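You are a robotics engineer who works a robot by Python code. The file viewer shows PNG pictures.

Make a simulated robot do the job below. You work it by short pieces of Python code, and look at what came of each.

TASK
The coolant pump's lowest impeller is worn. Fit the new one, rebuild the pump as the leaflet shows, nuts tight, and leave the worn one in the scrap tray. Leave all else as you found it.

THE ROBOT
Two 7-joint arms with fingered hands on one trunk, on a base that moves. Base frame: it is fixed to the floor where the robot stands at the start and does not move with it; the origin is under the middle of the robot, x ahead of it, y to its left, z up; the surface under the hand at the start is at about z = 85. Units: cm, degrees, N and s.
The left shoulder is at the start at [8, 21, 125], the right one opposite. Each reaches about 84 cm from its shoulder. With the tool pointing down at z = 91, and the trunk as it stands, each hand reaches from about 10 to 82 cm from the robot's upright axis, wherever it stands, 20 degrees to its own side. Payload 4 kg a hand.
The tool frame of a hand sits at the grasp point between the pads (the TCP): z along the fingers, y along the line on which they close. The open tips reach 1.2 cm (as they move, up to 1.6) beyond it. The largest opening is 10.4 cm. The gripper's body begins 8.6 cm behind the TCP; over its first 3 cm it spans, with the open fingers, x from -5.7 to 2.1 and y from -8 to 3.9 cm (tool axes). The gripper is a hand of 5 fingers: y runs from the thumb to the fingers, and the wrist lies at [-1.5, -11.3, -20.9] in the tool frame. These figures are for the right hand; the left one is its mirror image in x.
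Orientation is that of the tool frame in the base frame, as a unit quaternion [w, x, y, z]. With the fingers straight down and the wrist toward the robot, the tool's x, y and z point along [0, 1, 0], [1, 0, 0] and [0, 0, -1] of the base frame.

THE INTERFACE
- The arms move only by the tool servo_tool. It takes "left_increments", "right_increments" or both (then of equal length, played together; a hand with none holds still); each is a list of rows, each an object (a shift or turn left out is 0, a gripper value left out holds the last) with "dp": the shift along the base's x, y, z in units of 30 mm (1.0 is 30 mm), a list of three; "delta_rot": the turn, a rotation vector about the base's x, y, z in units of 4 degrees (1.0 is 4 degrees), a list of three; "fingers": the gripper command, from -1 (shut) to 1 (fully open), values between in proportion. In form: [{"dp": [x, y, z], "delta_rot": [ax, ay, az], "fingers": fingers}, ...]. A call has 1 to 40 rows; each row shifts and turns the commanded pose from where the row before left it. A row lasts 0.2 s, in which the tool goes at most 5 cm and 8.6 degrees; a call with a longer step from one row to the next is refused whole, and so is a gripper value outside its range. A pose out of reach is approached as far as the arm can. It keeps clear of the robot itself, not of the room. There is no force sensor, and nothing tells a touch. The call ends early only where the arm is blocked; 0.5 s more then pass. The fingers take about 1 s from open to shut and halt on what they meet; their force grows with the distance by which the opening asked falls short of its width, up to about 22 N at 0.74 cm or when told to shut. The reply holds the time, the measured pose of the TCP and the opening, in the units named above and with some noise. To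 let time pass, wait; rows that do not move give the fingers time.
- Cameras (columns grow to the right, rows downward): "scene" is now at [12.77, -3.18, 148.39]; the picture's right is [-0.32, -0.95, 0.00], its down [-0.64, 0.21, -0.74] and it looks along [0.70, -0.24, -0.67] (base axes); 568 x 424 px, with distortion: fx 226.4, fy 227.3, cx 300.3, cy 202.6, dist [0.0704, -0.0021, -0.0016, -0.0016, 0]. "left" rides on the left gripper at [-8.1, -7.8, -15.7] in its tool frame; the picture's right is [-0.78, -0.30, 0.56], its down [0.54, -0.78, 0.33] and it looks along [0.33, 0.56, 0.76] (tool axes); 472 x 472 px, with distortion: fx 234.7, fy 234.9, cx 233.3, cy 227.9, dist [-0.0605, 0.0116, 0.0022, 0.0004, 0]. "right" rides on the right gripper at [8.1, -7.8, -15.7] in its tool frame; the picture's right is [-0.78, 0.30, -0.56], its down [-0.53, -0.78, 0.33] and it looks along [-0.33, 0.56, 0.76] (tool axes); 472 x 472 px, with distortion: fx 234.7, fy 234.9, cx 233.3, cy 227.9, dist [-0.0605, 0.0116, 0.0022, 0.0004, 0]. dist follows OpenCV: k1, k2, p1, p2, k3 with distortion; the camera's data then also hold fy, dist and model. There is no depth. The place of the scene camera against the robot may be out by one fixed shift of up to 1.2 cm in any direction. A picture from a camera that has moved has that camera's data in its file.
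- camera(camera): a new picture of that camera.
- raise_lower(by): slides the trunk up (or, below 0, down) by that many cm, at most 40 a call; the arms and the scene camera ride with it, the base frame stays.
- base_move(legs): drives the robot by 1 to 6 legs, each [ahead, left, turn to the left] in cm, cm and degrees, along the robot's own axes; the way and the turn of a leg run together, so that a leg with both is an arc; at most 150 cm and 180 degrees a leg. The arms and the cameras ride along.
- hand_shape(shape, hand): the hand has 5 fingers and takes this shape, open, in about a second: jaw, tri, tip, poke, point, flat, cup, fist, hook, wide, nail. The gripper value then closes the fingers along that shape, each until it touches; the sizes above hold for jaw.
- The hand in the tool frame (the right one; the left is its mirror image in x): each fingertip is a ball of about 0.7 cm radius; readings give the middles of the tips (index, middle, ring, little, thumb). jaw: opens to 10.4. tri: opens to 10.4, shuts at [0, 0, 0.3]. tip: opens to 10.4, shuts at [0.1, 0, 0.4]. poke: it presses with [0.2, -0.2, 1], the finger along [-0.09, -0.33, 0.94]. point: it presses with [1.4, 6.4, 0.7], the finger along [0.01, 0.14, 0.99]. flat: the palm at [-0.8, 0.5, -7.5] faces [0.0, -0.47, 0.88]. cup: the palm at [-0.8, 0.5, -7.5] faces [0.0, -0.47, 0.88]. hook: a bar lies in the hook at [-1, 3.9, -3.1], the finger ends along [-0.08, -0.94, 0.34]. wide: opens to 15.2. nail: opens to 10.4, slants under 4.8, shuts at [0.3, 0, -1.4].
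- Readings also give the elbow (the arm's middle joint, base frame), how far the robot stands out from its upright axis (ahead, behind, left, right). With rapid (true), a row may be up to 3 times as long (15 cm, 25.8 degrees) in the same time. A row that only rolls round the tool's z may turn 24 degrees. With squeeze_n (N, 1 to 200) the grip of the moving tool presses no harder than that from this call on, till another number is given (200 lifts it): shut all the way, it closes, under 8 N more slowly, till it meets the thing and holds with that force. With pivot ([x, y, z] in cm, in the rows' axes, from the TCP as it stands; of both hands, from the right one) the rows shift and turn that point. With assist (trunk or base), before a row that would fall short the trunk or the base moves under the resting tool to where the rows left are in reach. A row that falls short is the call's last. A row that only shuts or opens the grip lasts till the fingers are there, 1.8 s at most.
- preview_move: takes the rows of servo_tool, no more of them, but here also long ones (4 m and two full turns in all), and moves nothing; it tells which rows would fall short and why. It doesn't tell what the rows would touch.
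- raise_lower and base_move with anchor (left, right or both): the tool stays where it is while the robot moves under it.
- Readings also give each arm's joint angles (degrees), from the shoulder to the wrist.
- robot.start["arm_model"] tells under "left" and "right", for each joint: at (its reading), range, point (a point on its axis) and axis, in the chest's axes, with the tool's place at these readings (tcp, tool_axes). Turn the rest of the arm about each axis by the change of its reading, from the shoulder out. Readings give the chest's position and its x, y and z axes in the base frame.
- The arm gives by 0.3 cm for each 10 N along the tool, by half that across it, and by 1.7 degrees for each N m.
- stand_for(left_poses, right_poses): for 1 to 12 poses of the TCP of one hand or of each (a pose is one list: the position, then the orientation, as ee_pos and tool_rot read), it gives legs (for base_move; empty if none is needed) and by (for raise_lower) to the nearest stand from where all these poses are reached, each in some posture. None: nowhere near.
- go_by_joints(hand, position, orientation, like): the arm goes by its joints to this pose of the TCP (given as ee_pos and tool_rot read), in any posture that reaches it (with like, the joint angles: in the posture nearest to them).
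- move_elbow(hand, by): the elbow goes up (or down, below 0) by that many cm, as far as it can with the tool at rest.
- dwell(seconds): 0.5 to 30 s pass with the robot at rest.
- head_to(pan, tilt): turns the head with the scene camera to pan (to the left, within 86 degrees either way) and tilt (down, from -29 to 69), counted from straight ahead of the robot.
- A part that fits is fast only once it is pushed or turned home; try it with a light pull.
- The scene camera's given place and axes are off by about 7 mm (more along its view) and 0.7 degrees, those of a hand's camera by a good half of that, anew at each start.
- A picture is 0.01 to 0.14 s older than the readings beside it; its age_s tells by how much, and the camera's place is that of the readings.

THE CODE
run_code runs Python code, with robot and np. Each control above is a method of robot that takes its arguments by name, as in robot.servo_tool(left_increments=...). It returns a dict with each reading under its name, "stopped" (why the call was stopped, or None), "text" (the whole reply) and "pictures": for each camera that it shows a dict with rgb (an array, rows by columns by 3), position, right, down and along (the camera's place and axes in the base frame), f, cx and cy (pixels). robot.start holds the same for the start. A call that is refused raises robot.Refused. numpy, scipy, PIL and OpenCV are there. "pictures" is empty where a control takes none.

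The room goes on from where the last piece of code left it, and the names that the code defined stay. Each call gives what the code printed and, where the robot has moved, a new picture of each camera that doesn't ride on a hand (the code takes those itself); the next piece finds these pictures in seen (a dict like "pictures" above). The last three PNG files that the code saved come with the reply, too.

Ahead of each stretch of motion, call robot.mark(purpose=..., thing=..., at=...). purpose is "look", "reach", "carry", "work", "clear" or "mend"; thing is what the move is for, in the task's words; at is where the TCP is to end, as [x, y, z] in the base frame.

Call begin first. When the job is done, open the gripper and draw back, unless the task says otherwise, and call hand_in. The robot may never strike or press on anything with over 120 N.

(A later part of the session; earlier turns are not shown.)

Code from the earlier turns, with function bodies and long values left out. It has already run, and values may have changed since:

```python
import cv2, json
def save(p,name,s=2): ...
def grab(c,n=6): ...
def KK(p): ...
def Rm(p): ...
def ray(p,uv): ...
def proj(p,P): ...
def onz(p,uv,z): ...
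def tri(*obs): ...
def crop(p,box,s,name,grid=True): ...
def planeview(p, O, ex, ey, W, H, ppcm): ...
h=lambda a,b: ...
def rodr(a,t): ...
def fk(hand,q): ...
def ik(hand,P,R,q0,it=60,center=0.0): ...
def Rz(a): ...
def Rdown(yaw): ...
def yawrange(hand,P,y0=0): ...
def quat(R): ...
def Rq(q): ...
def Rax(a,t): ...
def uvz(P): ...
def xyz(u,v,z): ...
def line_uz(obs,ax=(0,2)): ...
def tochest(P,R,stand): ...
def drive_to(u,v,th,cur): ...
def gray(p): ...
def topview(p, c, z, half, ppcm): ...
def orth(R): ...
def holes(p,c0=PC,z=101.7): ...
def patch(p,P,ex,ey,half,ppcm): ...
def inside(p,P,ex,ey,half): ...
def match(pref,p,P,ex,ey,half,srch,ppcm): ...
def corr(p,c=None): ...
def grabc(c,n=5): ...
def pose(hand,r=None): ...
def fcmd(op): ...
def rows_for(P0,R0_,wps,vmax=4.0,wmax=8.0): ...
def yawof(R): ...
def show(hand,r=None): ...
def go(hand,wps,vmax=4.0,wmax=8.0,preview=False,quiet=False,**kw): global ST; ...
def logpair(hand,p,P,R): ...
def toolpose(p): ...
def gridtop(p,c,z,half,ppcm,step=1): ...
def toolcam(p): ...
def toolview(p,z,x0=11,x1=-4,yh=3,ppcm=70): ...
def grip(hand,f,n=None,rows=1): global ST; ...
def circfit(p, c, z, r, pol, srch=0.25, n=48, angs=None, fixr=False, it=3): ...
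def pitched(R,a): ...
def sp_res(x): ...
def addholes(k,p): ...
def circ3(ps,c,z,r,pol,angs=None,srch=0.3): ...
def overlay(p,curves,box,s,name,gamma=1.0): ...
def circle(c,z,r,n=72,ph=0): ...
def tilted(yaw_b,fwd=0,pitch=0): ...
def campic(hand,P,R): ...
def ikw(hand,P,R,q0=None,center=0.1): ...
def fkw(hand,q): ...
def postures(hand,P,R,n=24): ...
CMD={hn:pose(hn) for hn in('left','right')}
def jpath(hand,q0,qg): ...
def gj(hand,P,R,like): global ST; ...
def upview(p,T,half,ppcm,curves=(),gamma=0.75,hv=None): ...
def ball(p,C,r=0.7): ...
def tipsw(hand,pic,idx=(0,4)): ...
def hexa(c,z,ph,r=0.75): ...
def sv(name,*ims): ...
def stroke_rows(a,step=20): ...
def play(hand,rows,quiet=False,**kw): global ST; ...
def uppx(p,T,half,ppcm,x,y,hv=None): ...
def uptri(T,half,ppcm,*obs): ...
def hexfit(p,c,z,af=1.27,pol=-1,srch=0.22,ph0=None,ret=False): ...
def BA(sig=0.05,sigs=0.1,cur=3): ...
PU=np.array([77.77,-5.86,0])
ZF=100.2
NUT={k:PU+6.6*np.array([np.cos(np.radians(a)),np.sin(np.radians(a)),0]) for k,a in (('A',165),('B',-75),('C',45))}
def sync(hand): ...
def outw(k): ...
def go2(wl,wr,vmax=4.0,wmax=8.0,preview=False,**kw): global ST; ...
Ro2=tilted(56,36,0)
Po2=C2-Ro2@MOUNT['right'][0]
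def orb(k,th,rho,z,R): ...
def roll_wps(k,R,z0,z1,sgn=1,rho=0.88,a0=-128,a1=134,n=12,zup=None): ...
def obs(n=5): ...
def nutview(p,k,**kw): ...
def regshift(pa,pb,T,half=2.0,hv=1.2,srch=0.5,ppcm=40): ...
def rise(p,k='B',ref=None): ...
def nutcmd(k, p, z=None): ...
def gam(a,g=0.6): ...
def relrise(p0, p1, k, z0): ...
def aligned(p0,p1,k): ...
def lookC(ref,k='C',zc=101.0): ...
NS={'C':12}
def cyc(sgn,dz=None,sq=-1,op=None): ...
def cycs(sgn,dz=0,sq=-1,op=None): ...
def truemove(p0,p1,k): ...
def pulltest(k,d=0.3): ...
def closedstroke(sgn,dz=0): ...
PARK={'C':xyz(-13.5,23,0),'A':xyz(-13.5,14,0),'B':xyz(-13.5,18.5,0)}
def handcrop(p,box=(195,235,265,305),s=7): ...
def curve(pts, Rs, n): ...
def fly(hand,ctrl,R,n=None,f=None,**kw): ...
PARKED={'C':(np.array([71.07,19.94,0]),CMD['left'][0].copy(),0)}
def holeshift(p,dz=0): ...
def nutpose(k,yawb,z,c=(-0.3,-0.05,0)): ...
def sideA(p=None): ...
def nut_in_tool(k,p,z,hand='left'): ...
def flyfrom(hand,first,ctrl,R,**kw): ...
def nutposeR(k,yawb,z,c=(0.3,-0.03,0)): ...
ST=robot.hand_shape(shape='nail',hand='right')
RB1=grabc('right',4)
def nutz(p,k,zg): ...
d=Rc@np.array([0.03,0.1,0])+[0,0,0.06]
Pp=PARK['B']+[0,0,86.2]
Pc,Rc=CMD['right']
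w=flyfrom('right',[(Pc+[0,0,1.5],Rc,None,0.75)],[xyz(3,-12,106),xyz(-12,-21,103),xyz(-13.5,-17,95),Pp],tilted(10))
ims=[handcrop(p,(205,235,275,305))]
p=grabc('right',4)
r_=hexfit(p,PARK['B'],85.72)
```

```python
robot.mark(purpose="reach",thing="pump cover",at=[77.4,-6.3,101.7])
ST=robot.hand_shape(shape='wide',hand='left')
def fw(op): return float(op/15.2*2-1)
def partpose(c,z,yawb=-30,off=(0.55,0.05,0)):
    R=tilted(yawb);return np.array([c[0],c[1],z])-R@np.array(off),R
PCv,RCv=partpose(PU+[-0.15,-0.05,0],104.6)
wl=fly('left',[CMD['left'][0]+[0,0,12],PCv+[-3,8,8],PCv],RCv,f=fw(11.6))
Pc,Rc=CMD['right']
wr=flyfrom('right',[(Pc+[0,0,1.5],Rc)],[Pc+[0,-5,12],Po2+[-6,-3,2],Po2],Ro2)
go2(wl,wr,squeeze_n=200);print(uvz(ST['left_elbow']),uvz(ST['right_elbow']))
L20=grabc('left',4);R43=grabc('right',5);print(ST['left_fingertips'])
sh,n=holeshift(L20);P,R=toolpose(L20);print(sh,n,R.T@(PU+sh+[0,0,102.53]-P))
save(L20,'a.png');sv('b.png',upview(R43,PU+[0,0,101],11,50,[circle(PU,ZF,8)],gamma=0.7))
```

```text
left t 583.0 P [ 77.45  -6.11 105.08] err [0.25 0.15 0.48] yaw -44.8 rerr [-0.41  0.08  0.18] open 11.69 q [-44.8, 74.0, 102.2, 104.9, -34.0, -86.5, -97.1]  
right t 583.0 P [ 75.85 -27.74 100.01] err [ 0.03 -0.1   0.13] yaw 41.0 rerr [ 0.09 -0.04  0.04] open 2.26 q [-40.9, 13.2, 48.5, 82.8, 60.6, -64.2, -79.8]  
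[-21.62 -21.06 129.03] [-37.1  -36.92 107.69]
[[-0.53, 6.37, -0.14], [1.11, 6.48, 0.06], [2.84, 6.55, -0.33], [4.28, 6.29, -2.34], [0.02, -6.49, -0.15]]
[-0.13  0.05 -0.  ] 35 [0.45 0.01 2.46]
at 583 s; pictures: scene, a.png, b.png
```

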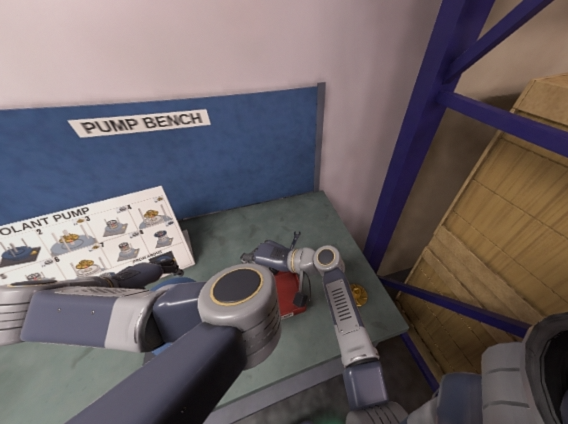

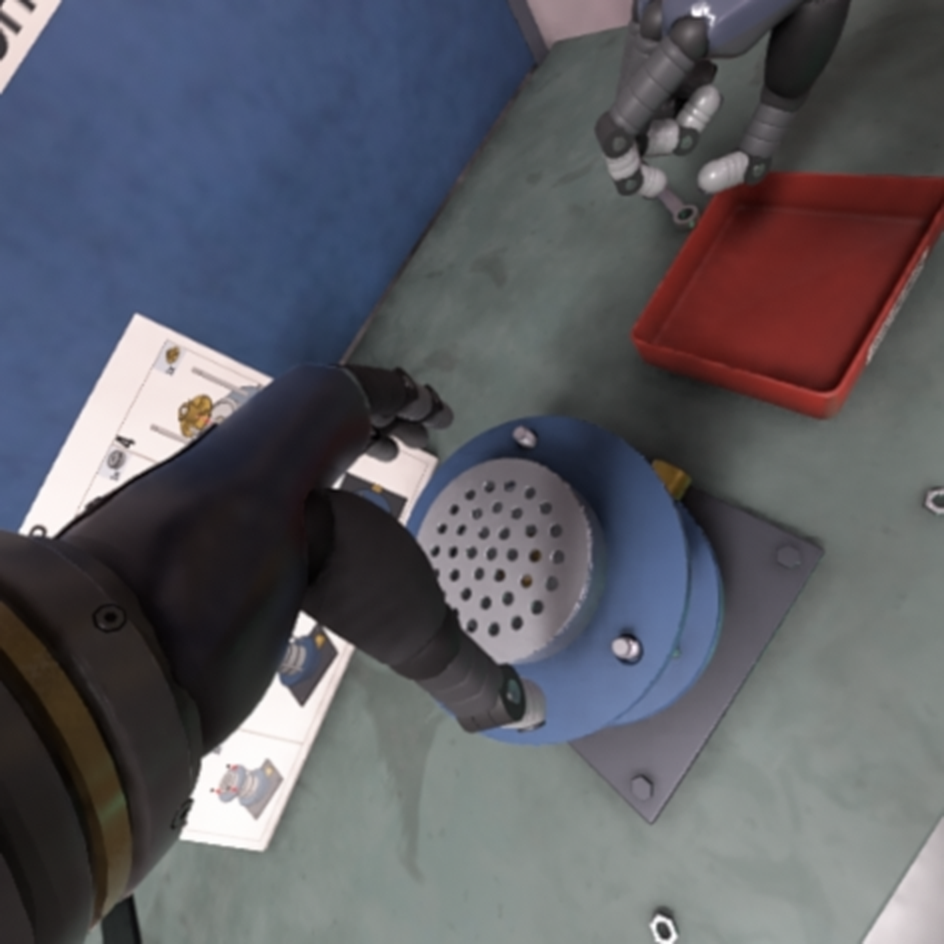

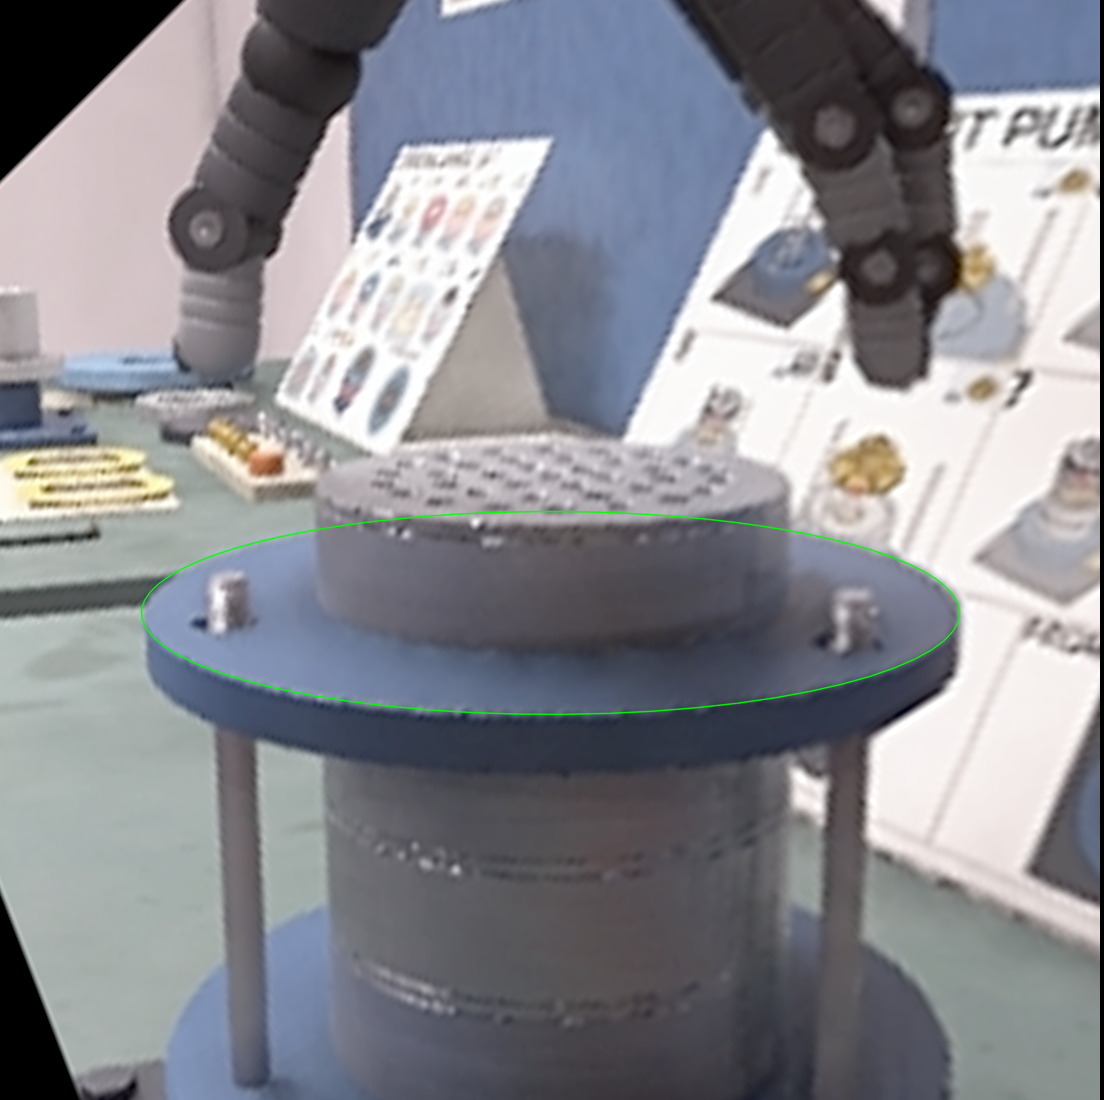

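```python
OBSP=dict(R43);R43ref=R43
CMD['left']=(P,CMD['left'][1])
Pg=P+R@np.array([-0.1,-0.04,0]);Pg[2]=101.75
go('left',[(Pg,RCv,fw(10.8),1.0)])
play('left',[{'fingers':-1}]);print(ST['left_fingertips'])
L21=grabc('left',4);R44=obs()
robot.mark(purpose="carry",thing="pump cover",at=[float(a) for a in xyz(3,28,87.6)])
play('left',[{'dp':[0,0,0.25/3]}]*4);print(ST['left_fingertips'])
L22=grabc('left',4);R45=obs()
def stackview(p,zc=99,hv=6,ppcm=36): return upview(p,PU+[0,0,zc],9.5,ppcm,hv=hv,gamma=0.7)
sv('a.png',stackview(R44),stackview(R45));COVERPICK=(Pg.copy(),RCv.copy())
for p in (L21,L22):print(toolpose(p)[0])
```

```text
left t 584.2 P [ 77.37  -6.18 101.6 ] err [ 0.15 -0.03 -0.15] yaw -44.8 rerr [-0.41  0.08  0.18] open 11.01 q [-45.2, 70.2, 106.0, 102.4, -29.3, -83.5, -98.4]  
left t 585.7 P [ 77.28  -6.16 101.84] err [ 0.06 -0.01  0.09] yaw -44.8 rerr [-0.32 -0.13  0.18] open 9.29 q [-45.1, 70.2, 105.9, 102.4, -29.3, -83.7, -98.4]  
[[-0.68, 5.1, 0.5], [1.11, 5.23, 0.45], [2.72, 4.75, -0.01], [4.27, 4.8, -1.47], [-0.02, -5.06, 0.44]]
left t 587.2 P [ 77.3   -6.13 102.73] err [ 0.08  0.02 -0.02] yaw -44.8 rerr [-0.26  0.02  0.18] open 9.24 q [-45.2, 71.0, 104.5, 103.4, -30.5, -84.8, -97.6]  
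[[-0.68, 5.1, 0.5], [1.07, 5.2, 0.34], [2.72, 4.75, -0.01], [4.27, 4.8, -1.47], [-0.02, -5.06, 0.44]]
[ 77.13  -6.21 101.71]
[ 77.24  -6.21 102.66]
at 587 s; pictures: scene, a.png
```

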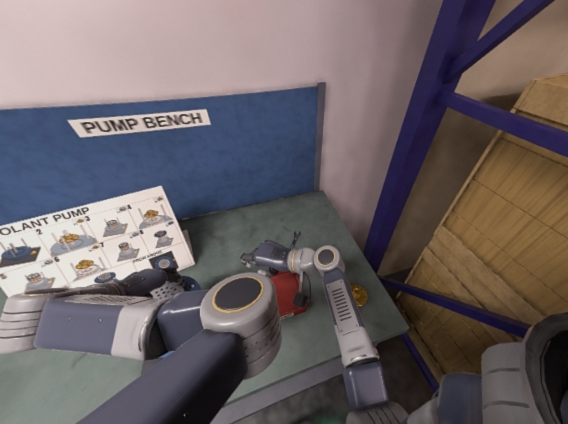

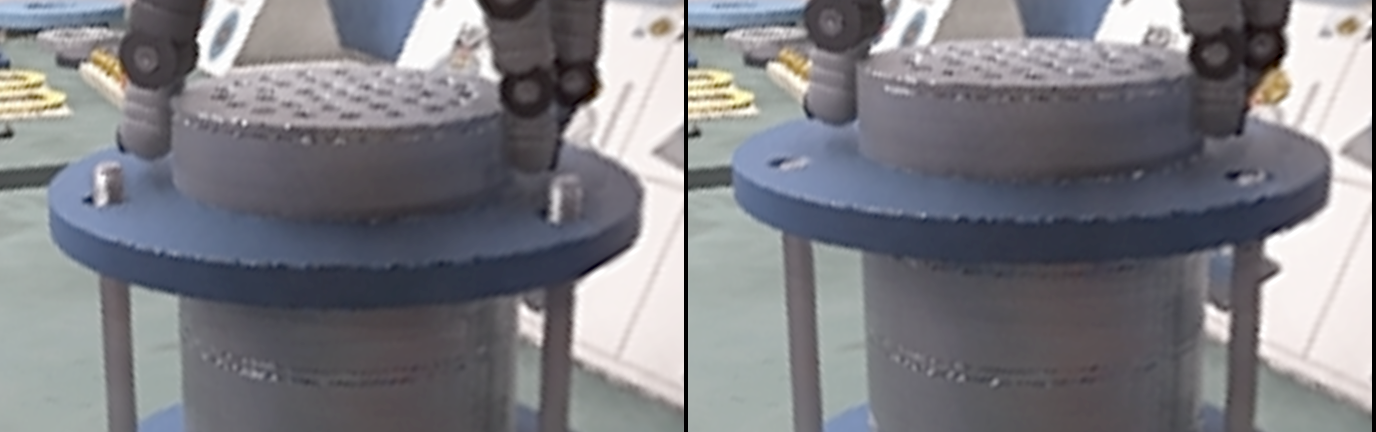

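```python
play('left',[{'dp':[0,0,0.4/3]}]*3+[{'dp':[0,0,0.8/3]}]*4);print(ST['left_fingertips'])
L23=grabc('left',4);R46=obs()
sv('a.png',stackview(R46,101,8,50));save(L23,'b.png')
```

```text
left t 589.0 P [ 77.25  -6.26 106.91] err [ 0.03 -0.11 -0.24] yaw -44.8 rerr [-0.21 -0.09  0.18] open 2.64 q [-45.4, 75.5, 99.2, 106.8, -36.2, -88.9, -95.6]  
[[-0.66, 3.07, 0.4], [1.13, 2.55, 0.41], [2.75, 3.15, 0.03], [4.22, 3.0, -1.17], [0.05, -1.09, 0.22]]
at 590 s; pictures: scene, a.png, b.png
```

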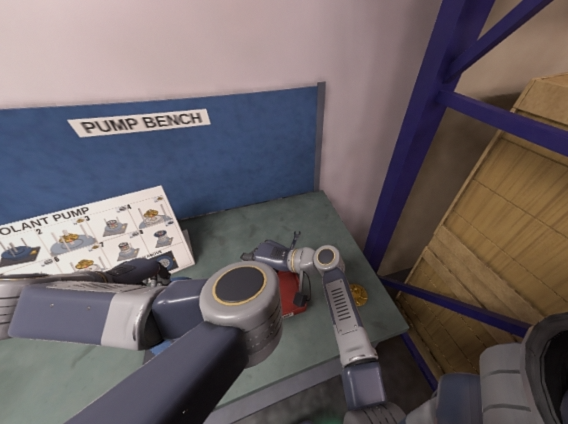

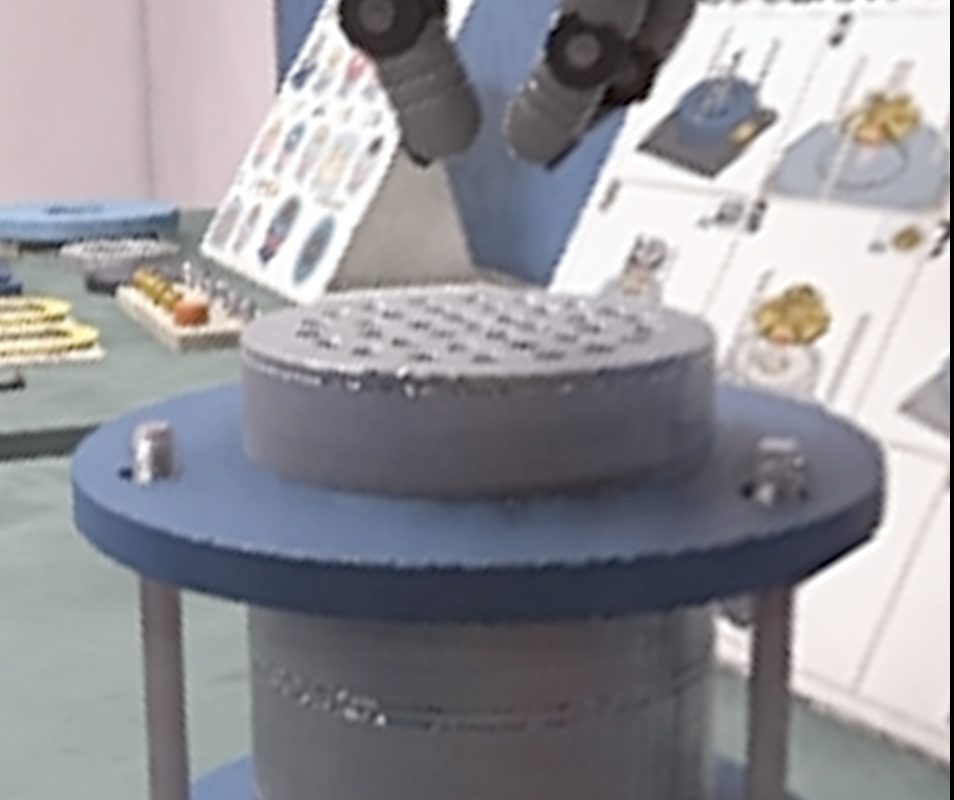

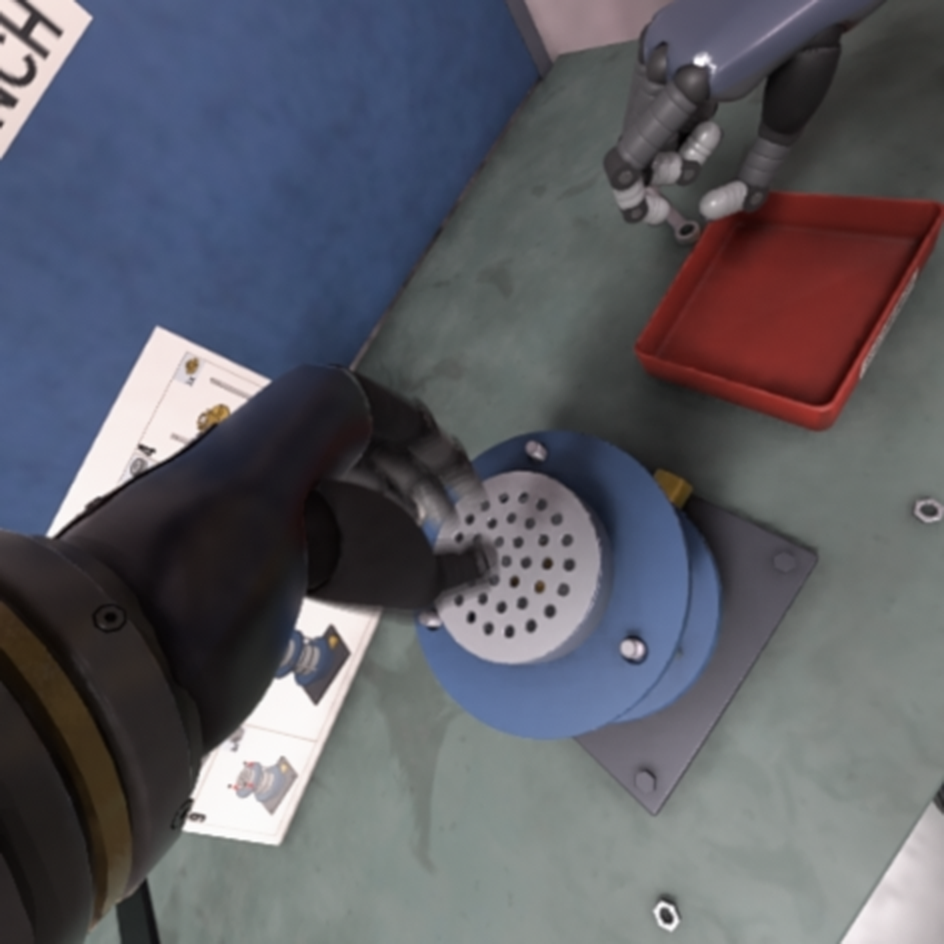

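```python
pr=obs(); pl=grabc('left'); ps=grabc('scene')
from PIL import Image
Image.fromarray(cv2.resize(ps['rgb'],None,fx=2,fy=2,interpolation=cv2.INTER_CUBIC)).save('a.png')
Image.fromarray(cv2.resize(gam(pr['rgb'],0.7) if False else pr['rgb'],None,fx=2,fy=2,interpolation=cv2.INTER_CUBIC)).save('b.png')
Image.fromarray(cv2.resize(pl['rgb'],None,fx=2,fy=2,interpolation=cv2.INTER_CUBIC)).save('c.png')
```

```text
at 590 s; pictures: a.png, b.png, c.png
```

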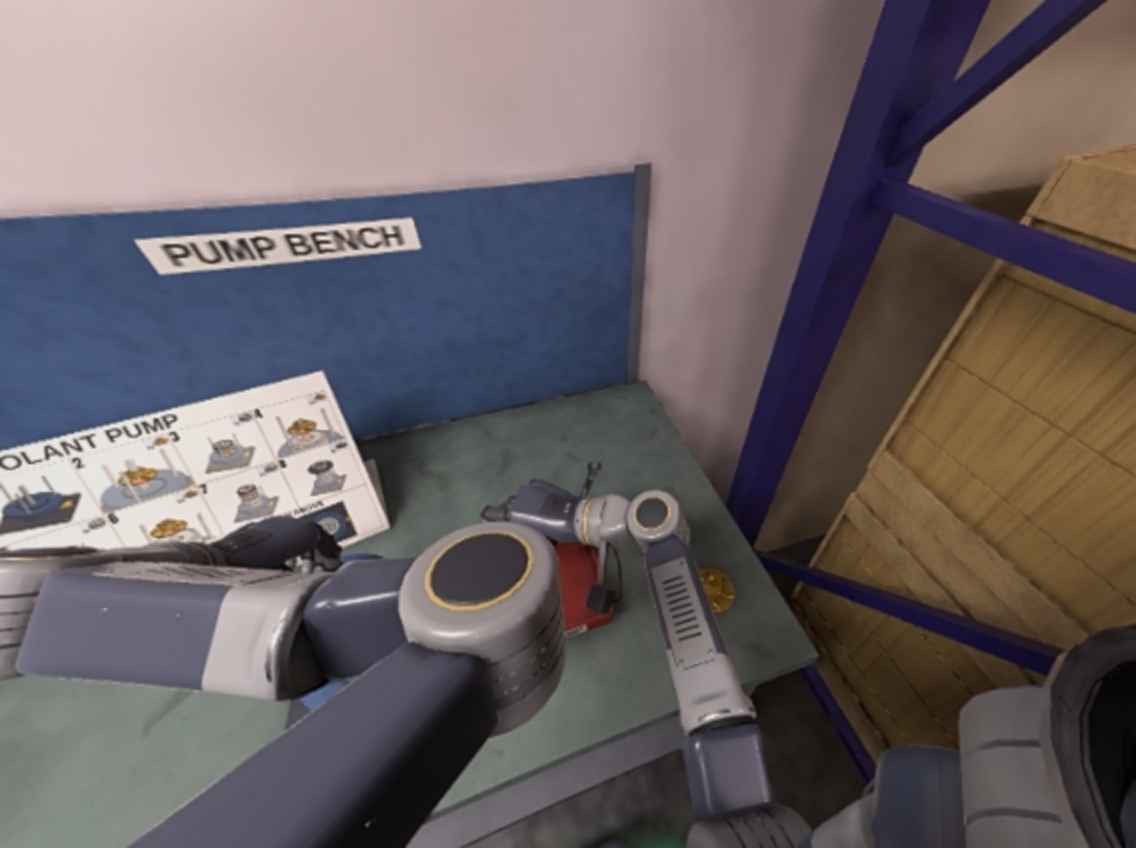

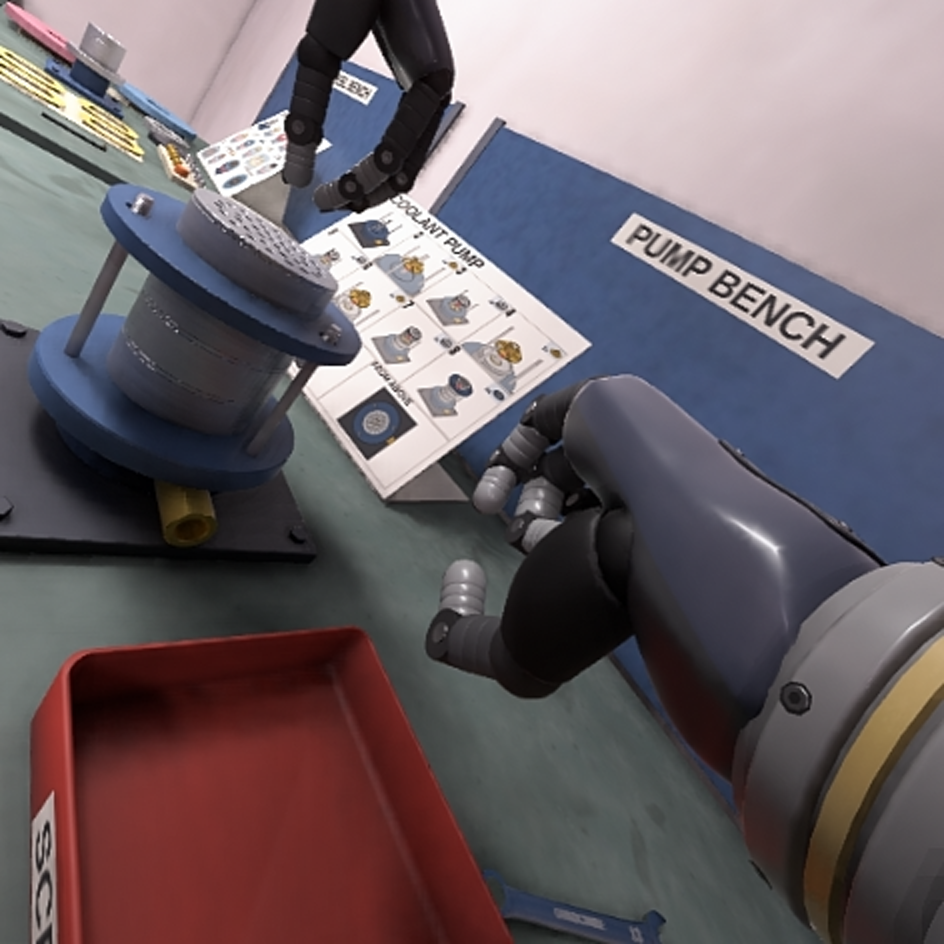

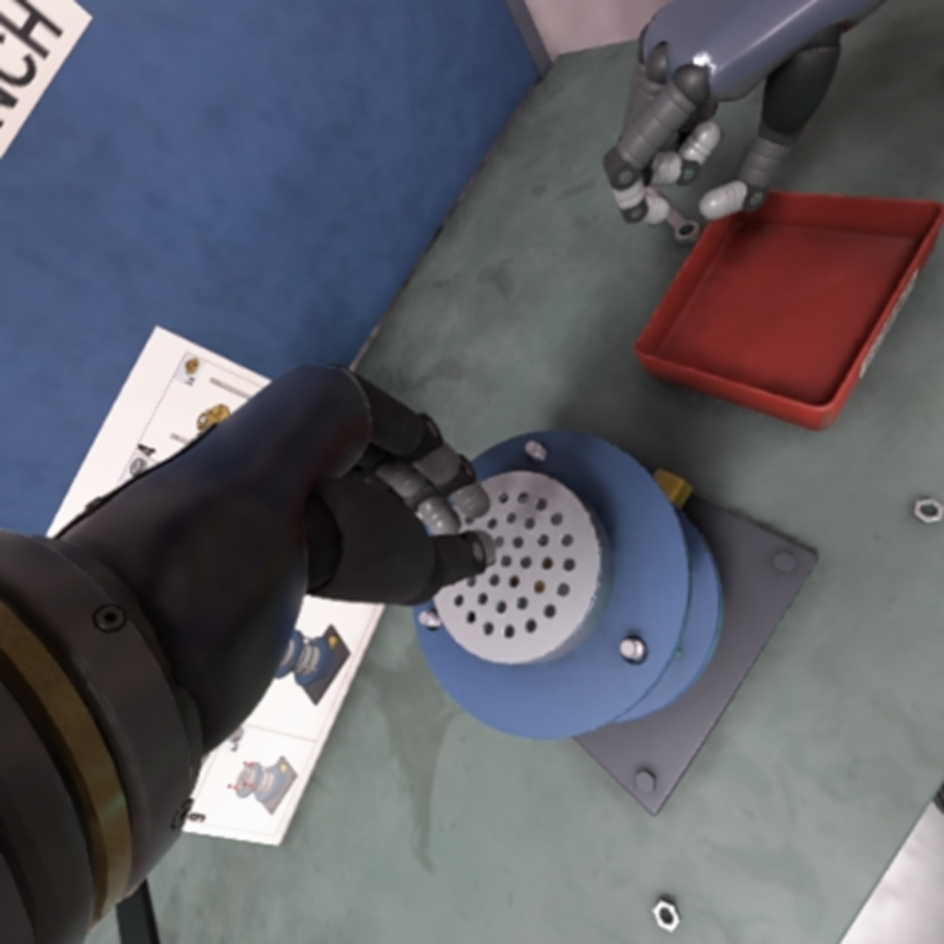

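```python
sv('a.png',np.vstack([upview(p,PU+[0,0,103],10,45,hv=7,gamma=0.7) for p in (R44,R45)]))
sv('b.png',*[cv2.resize(gam(p['rgb'][150:400,130:380],0.7),None,fx=3,fy=3,interpolation=cv2.INTER_CUBIC) for p in (L21,L22)])
print(COVERPICK)
for p in (L20,L21,L22,L23): print(toolpose(p)[0])
```

```text
(array([ 77.22,  -6.15, 101.75]), array([[ 0.71,  0.71,  0.  ],
       [ 0.71, -0.71,  0.  ],
       [ 0.  ,  0.  , -1.  ]]))
[ 77.31  -6.11 104.99]
[ 77.13  -6.21 101.71]
[ 77.24  -6.21 102.66]
[ 77.16  -6.13 106.93]
at 590 s; pictures: a.png, b.png
```

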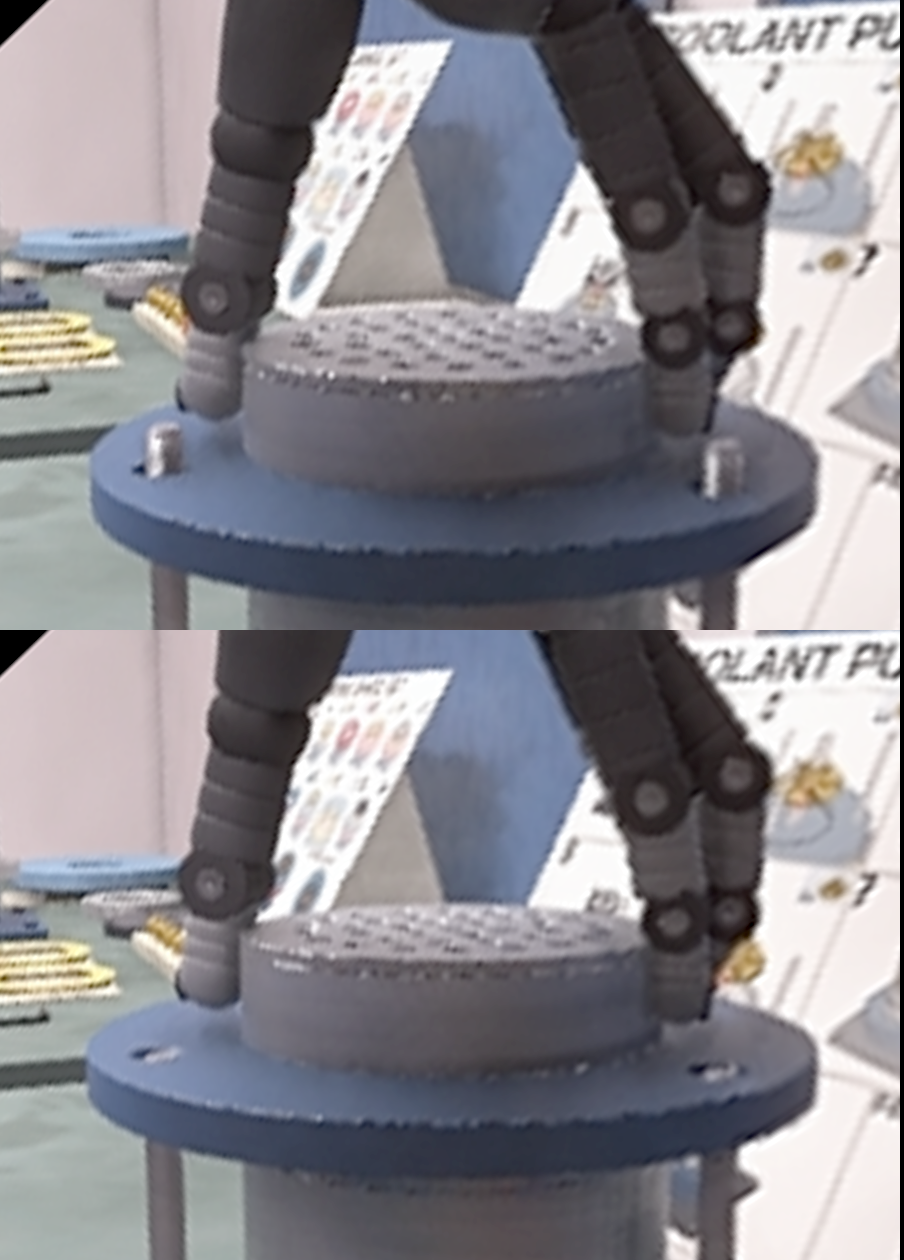

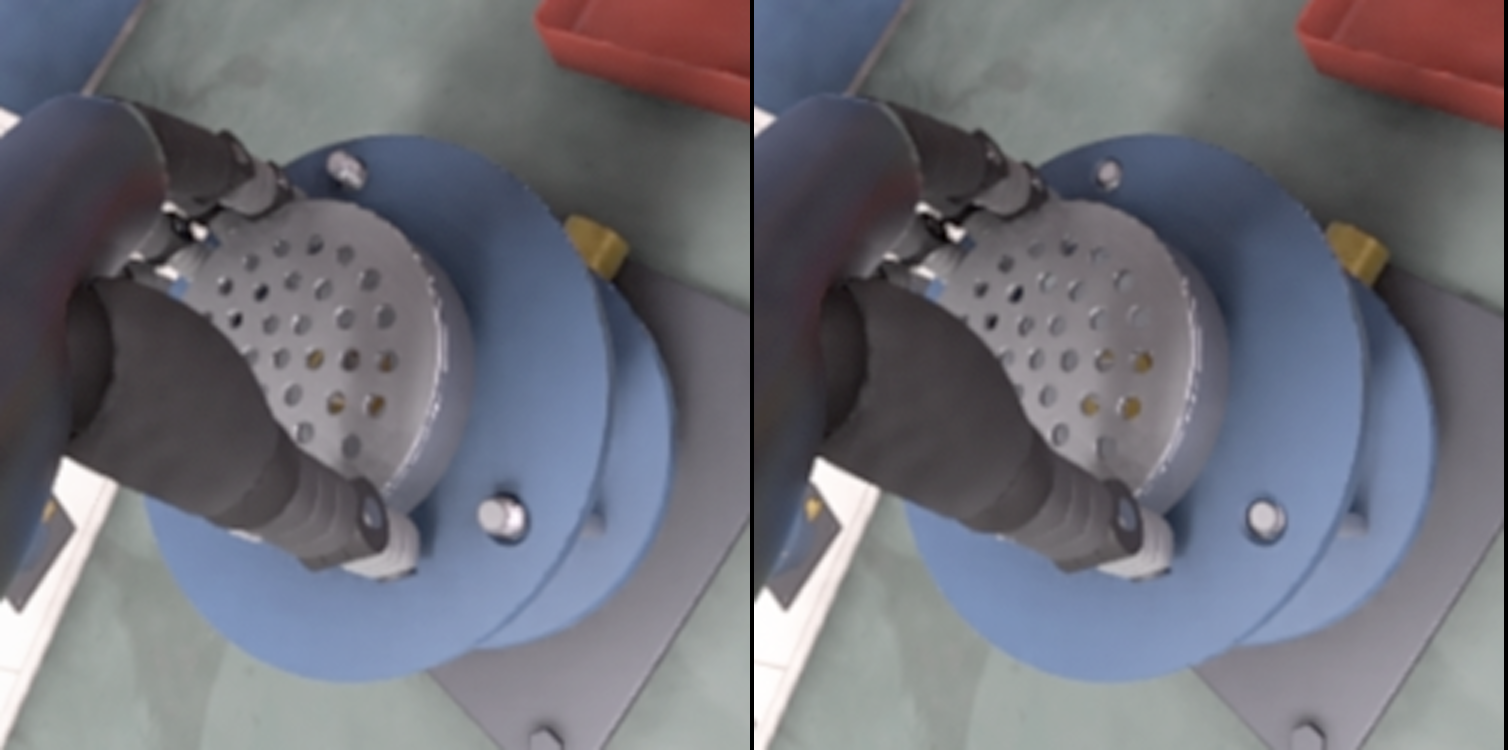

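```python
a=topview(pl,PU,100.2,9,50); b=topview(pl,PU,102.53,9,50)
for im,r in((a,8.0),(b,4.7)):
    cv2.circle(im,(450,450),int(r*50),(0,255,0),1,cv2.LINE_AA)
sv('a.png',gam(a,0.8),gam(b,0.8))
```

```text
at 590 s; pictures: a.png
```

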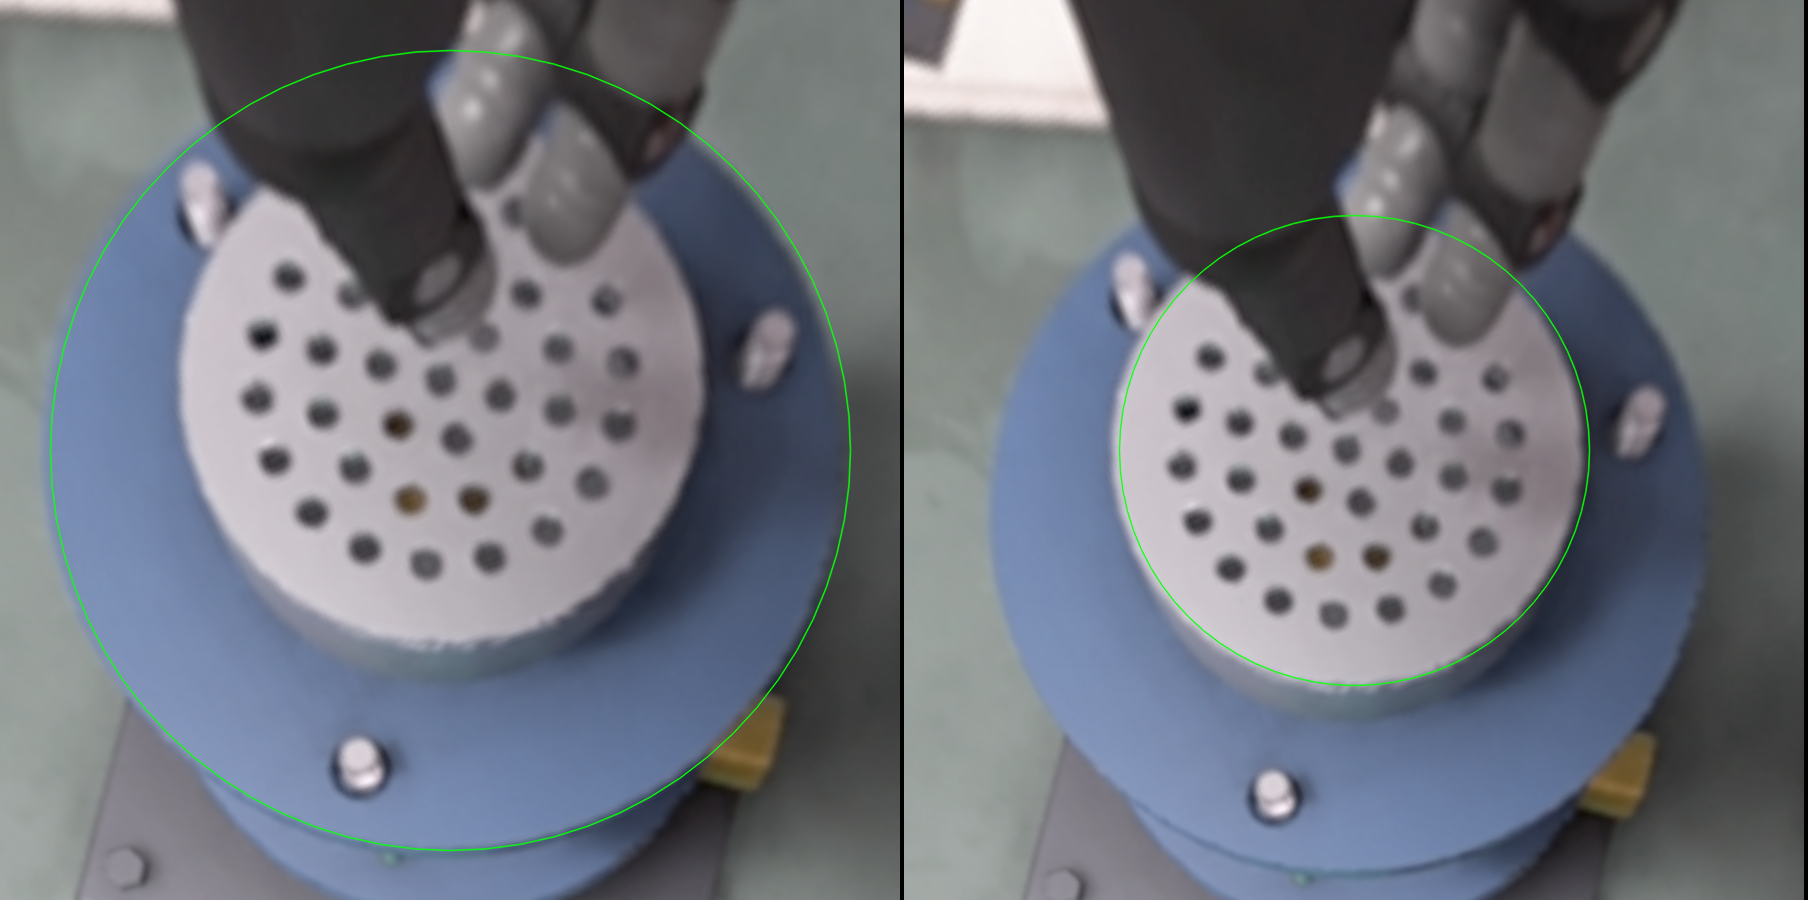

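```python
CC=np.array([77.79,-5.75])
P,R=partpose(CC,101.55,-30,off=(0.15,0.12,0))
robot.mark(purpose='mend',thing='pump cover',at=[float(a) for a in P])
ST=robot.hand_shape(shape='tri',hand='left'); print(ST['left_fingertips'],ST['left_opening'])
print(sync('left')[2])
go('left',[(P+[0,0,2.6],R,1.0,3),(P,R,1.0,1.4)])
L24=grabc('left');R47=obs()
print(toolpose(L24)[0],P)
sv('a.png',upview(R47,PU+[0,0,103],10,45,hv=7,gamma=0.7),cv2.resize(gam(L24['rgb'][150:400,130:380],0.7),None,fx=3,fy=3,interpolation=cv2.INTER_CUBIC))
```

```text
[[-0.92, 5.58, 0.45], [0.84, 5.22, 0.51], [2.51, -0.82, -5.17], [3.6, -0.93, -5.86], [-0.13, -5.6, 0.31]] 9.72
[-0.06  0.02 -0.23]
left t 592.3 P [ 77.7   -5.93 101.34] err [ 0.1  -0.16 -0.21] yaw -44.8 rerr [-0.26  0.02  0.18] open 9.65 q [-44.5, 69.3, 105.8, 101.4, -28.7, -83.5, -98.3]  
[ 77.51  -5.97 101.33] [ 77.6   -5.77 101.55]
at 594 s; pictures: scene, a.png
```

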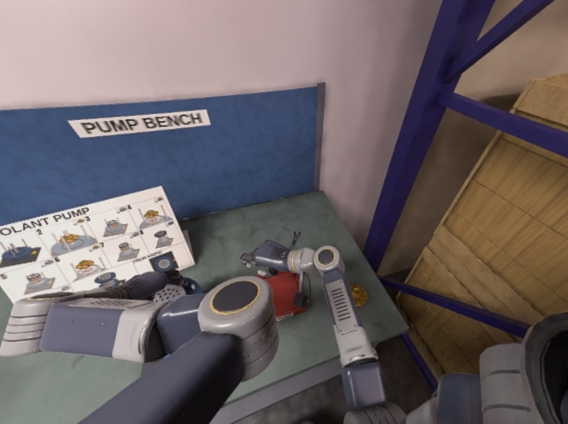

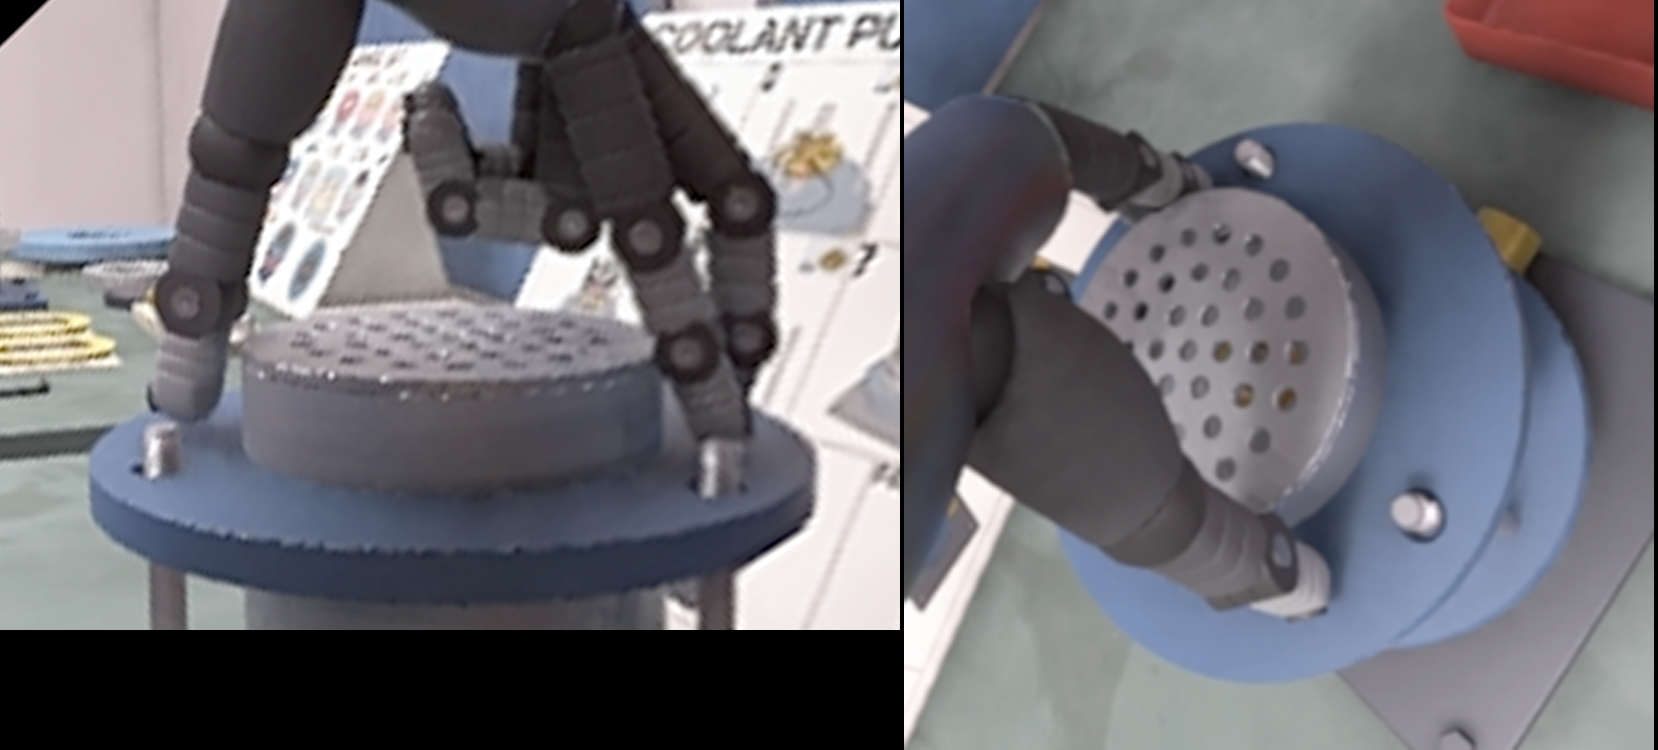

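```python
print(ST['left_fingertips'])
grip('left',-1,200)
print(ST['left_fingertips'])
L25=grabc('left');R48=obs()
print(toolpose(L25)[0])
sv('a.png',upview(R48,PU+[0,0,103],10,45,hv=7,gamma=0.7),cv2.resize(gam(L25['rgb'][150:400,130:380],0.7),None,fx=3,fy=3,interpolation=cv2.INTER_CUBIC))
```

```text
[[-0.96, 5.85, 0.29], [0.87, 5.98, 0.43], [2.49, -0.66, -5.46], [3.51, -0.93, -6.18], [0.0, -5.95, 0.08]]
left t 597.3 P [ 77.58  -5.84 101.33] err [-0.02 -0.07 -0.22] yaw -44.8 rerr [-0.15  0.06  0.18] open 9.05 q [-44.3, 69.3, 105.7, 101.3, -28.7, -83.5, -98.3]  
[-0.88, 5.72, 0.34] [-0.02, -5.06, 0.29]
[[-0.88, 5.72, 0.34], [0.95, 5.27, 0.3], [2.48, -0.59, -5.57], [3.64, -0.81, -6.32], [-0.02, -5.06, 0.29]]
[ 77.39  -5.92 101.43]
at 597 s; pictures: scene, a.png
```

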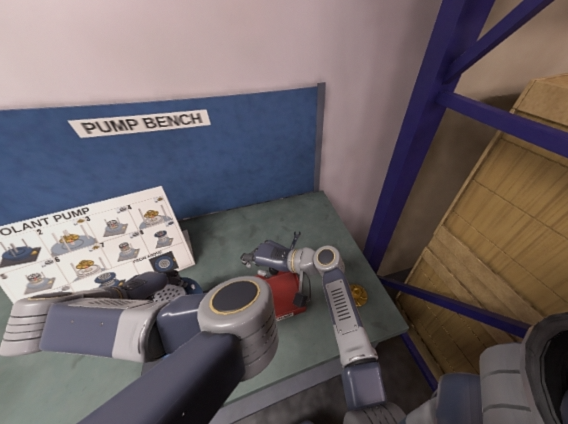

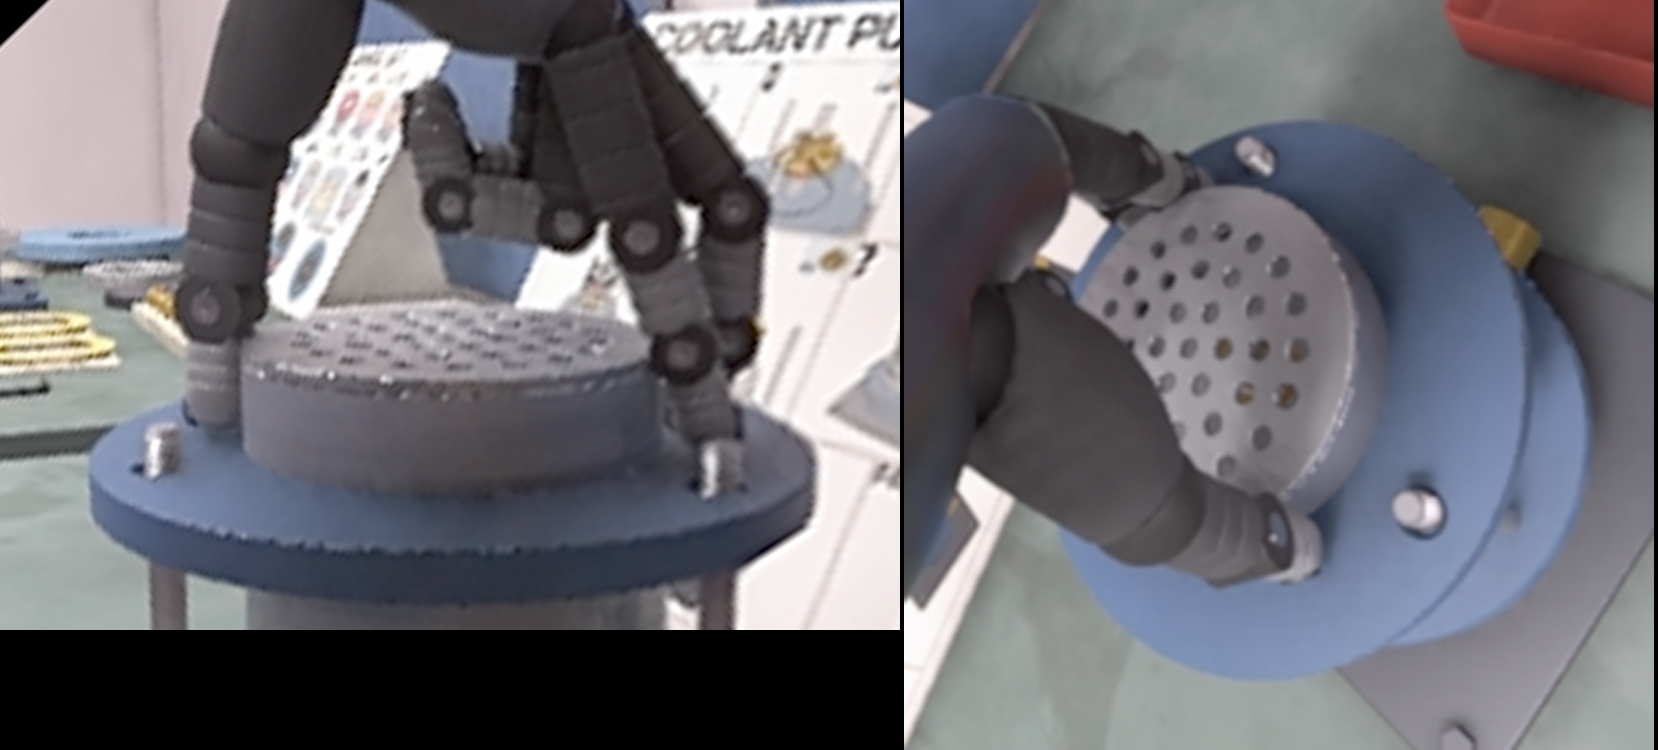

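```python
P,R=CMD['left']
robot.mark(purpose='carry',thing='pump cover',at=[float(a) for a in P+[0,0,5]])
go('left',[(P+[0,0,1.2],R,-1,0.4)])
print(ST['left_fingertips'])
L26=grabc('left');R49=obs()
print(toolpose(L26)[0])
sv('a.png',upview(R49,PU+[0,0,103],10,45,hv=7,gamma=0.7),cv2.resize(gam(L26['rgb'][150:400,130:380],0.7),None,fx=3,fy=3,interpolation=cv2.INTER_CUBIC))
```

```text
left t 598.4 P [ 77.72  -5.8  102.6 ] err [ 0.12 -0.03 -0.15] yaw -44.9 rerr [-0.26  0.02  0.13] open 8.87 q [-44.1, 71.3, 104.5, 102.6, -31.0, -84.8, -98.2]  
[[-0.98, 5.47, 0.43], [0.85, 5.36, 0.47], [2.5, -0.59, -6.43], [3.69, -0.63, -7.01], [-0.07, -4.84, 0.38]]
[ 77.5   -5.86 102.56]
at 598 s; pictures: scene, a.png
```

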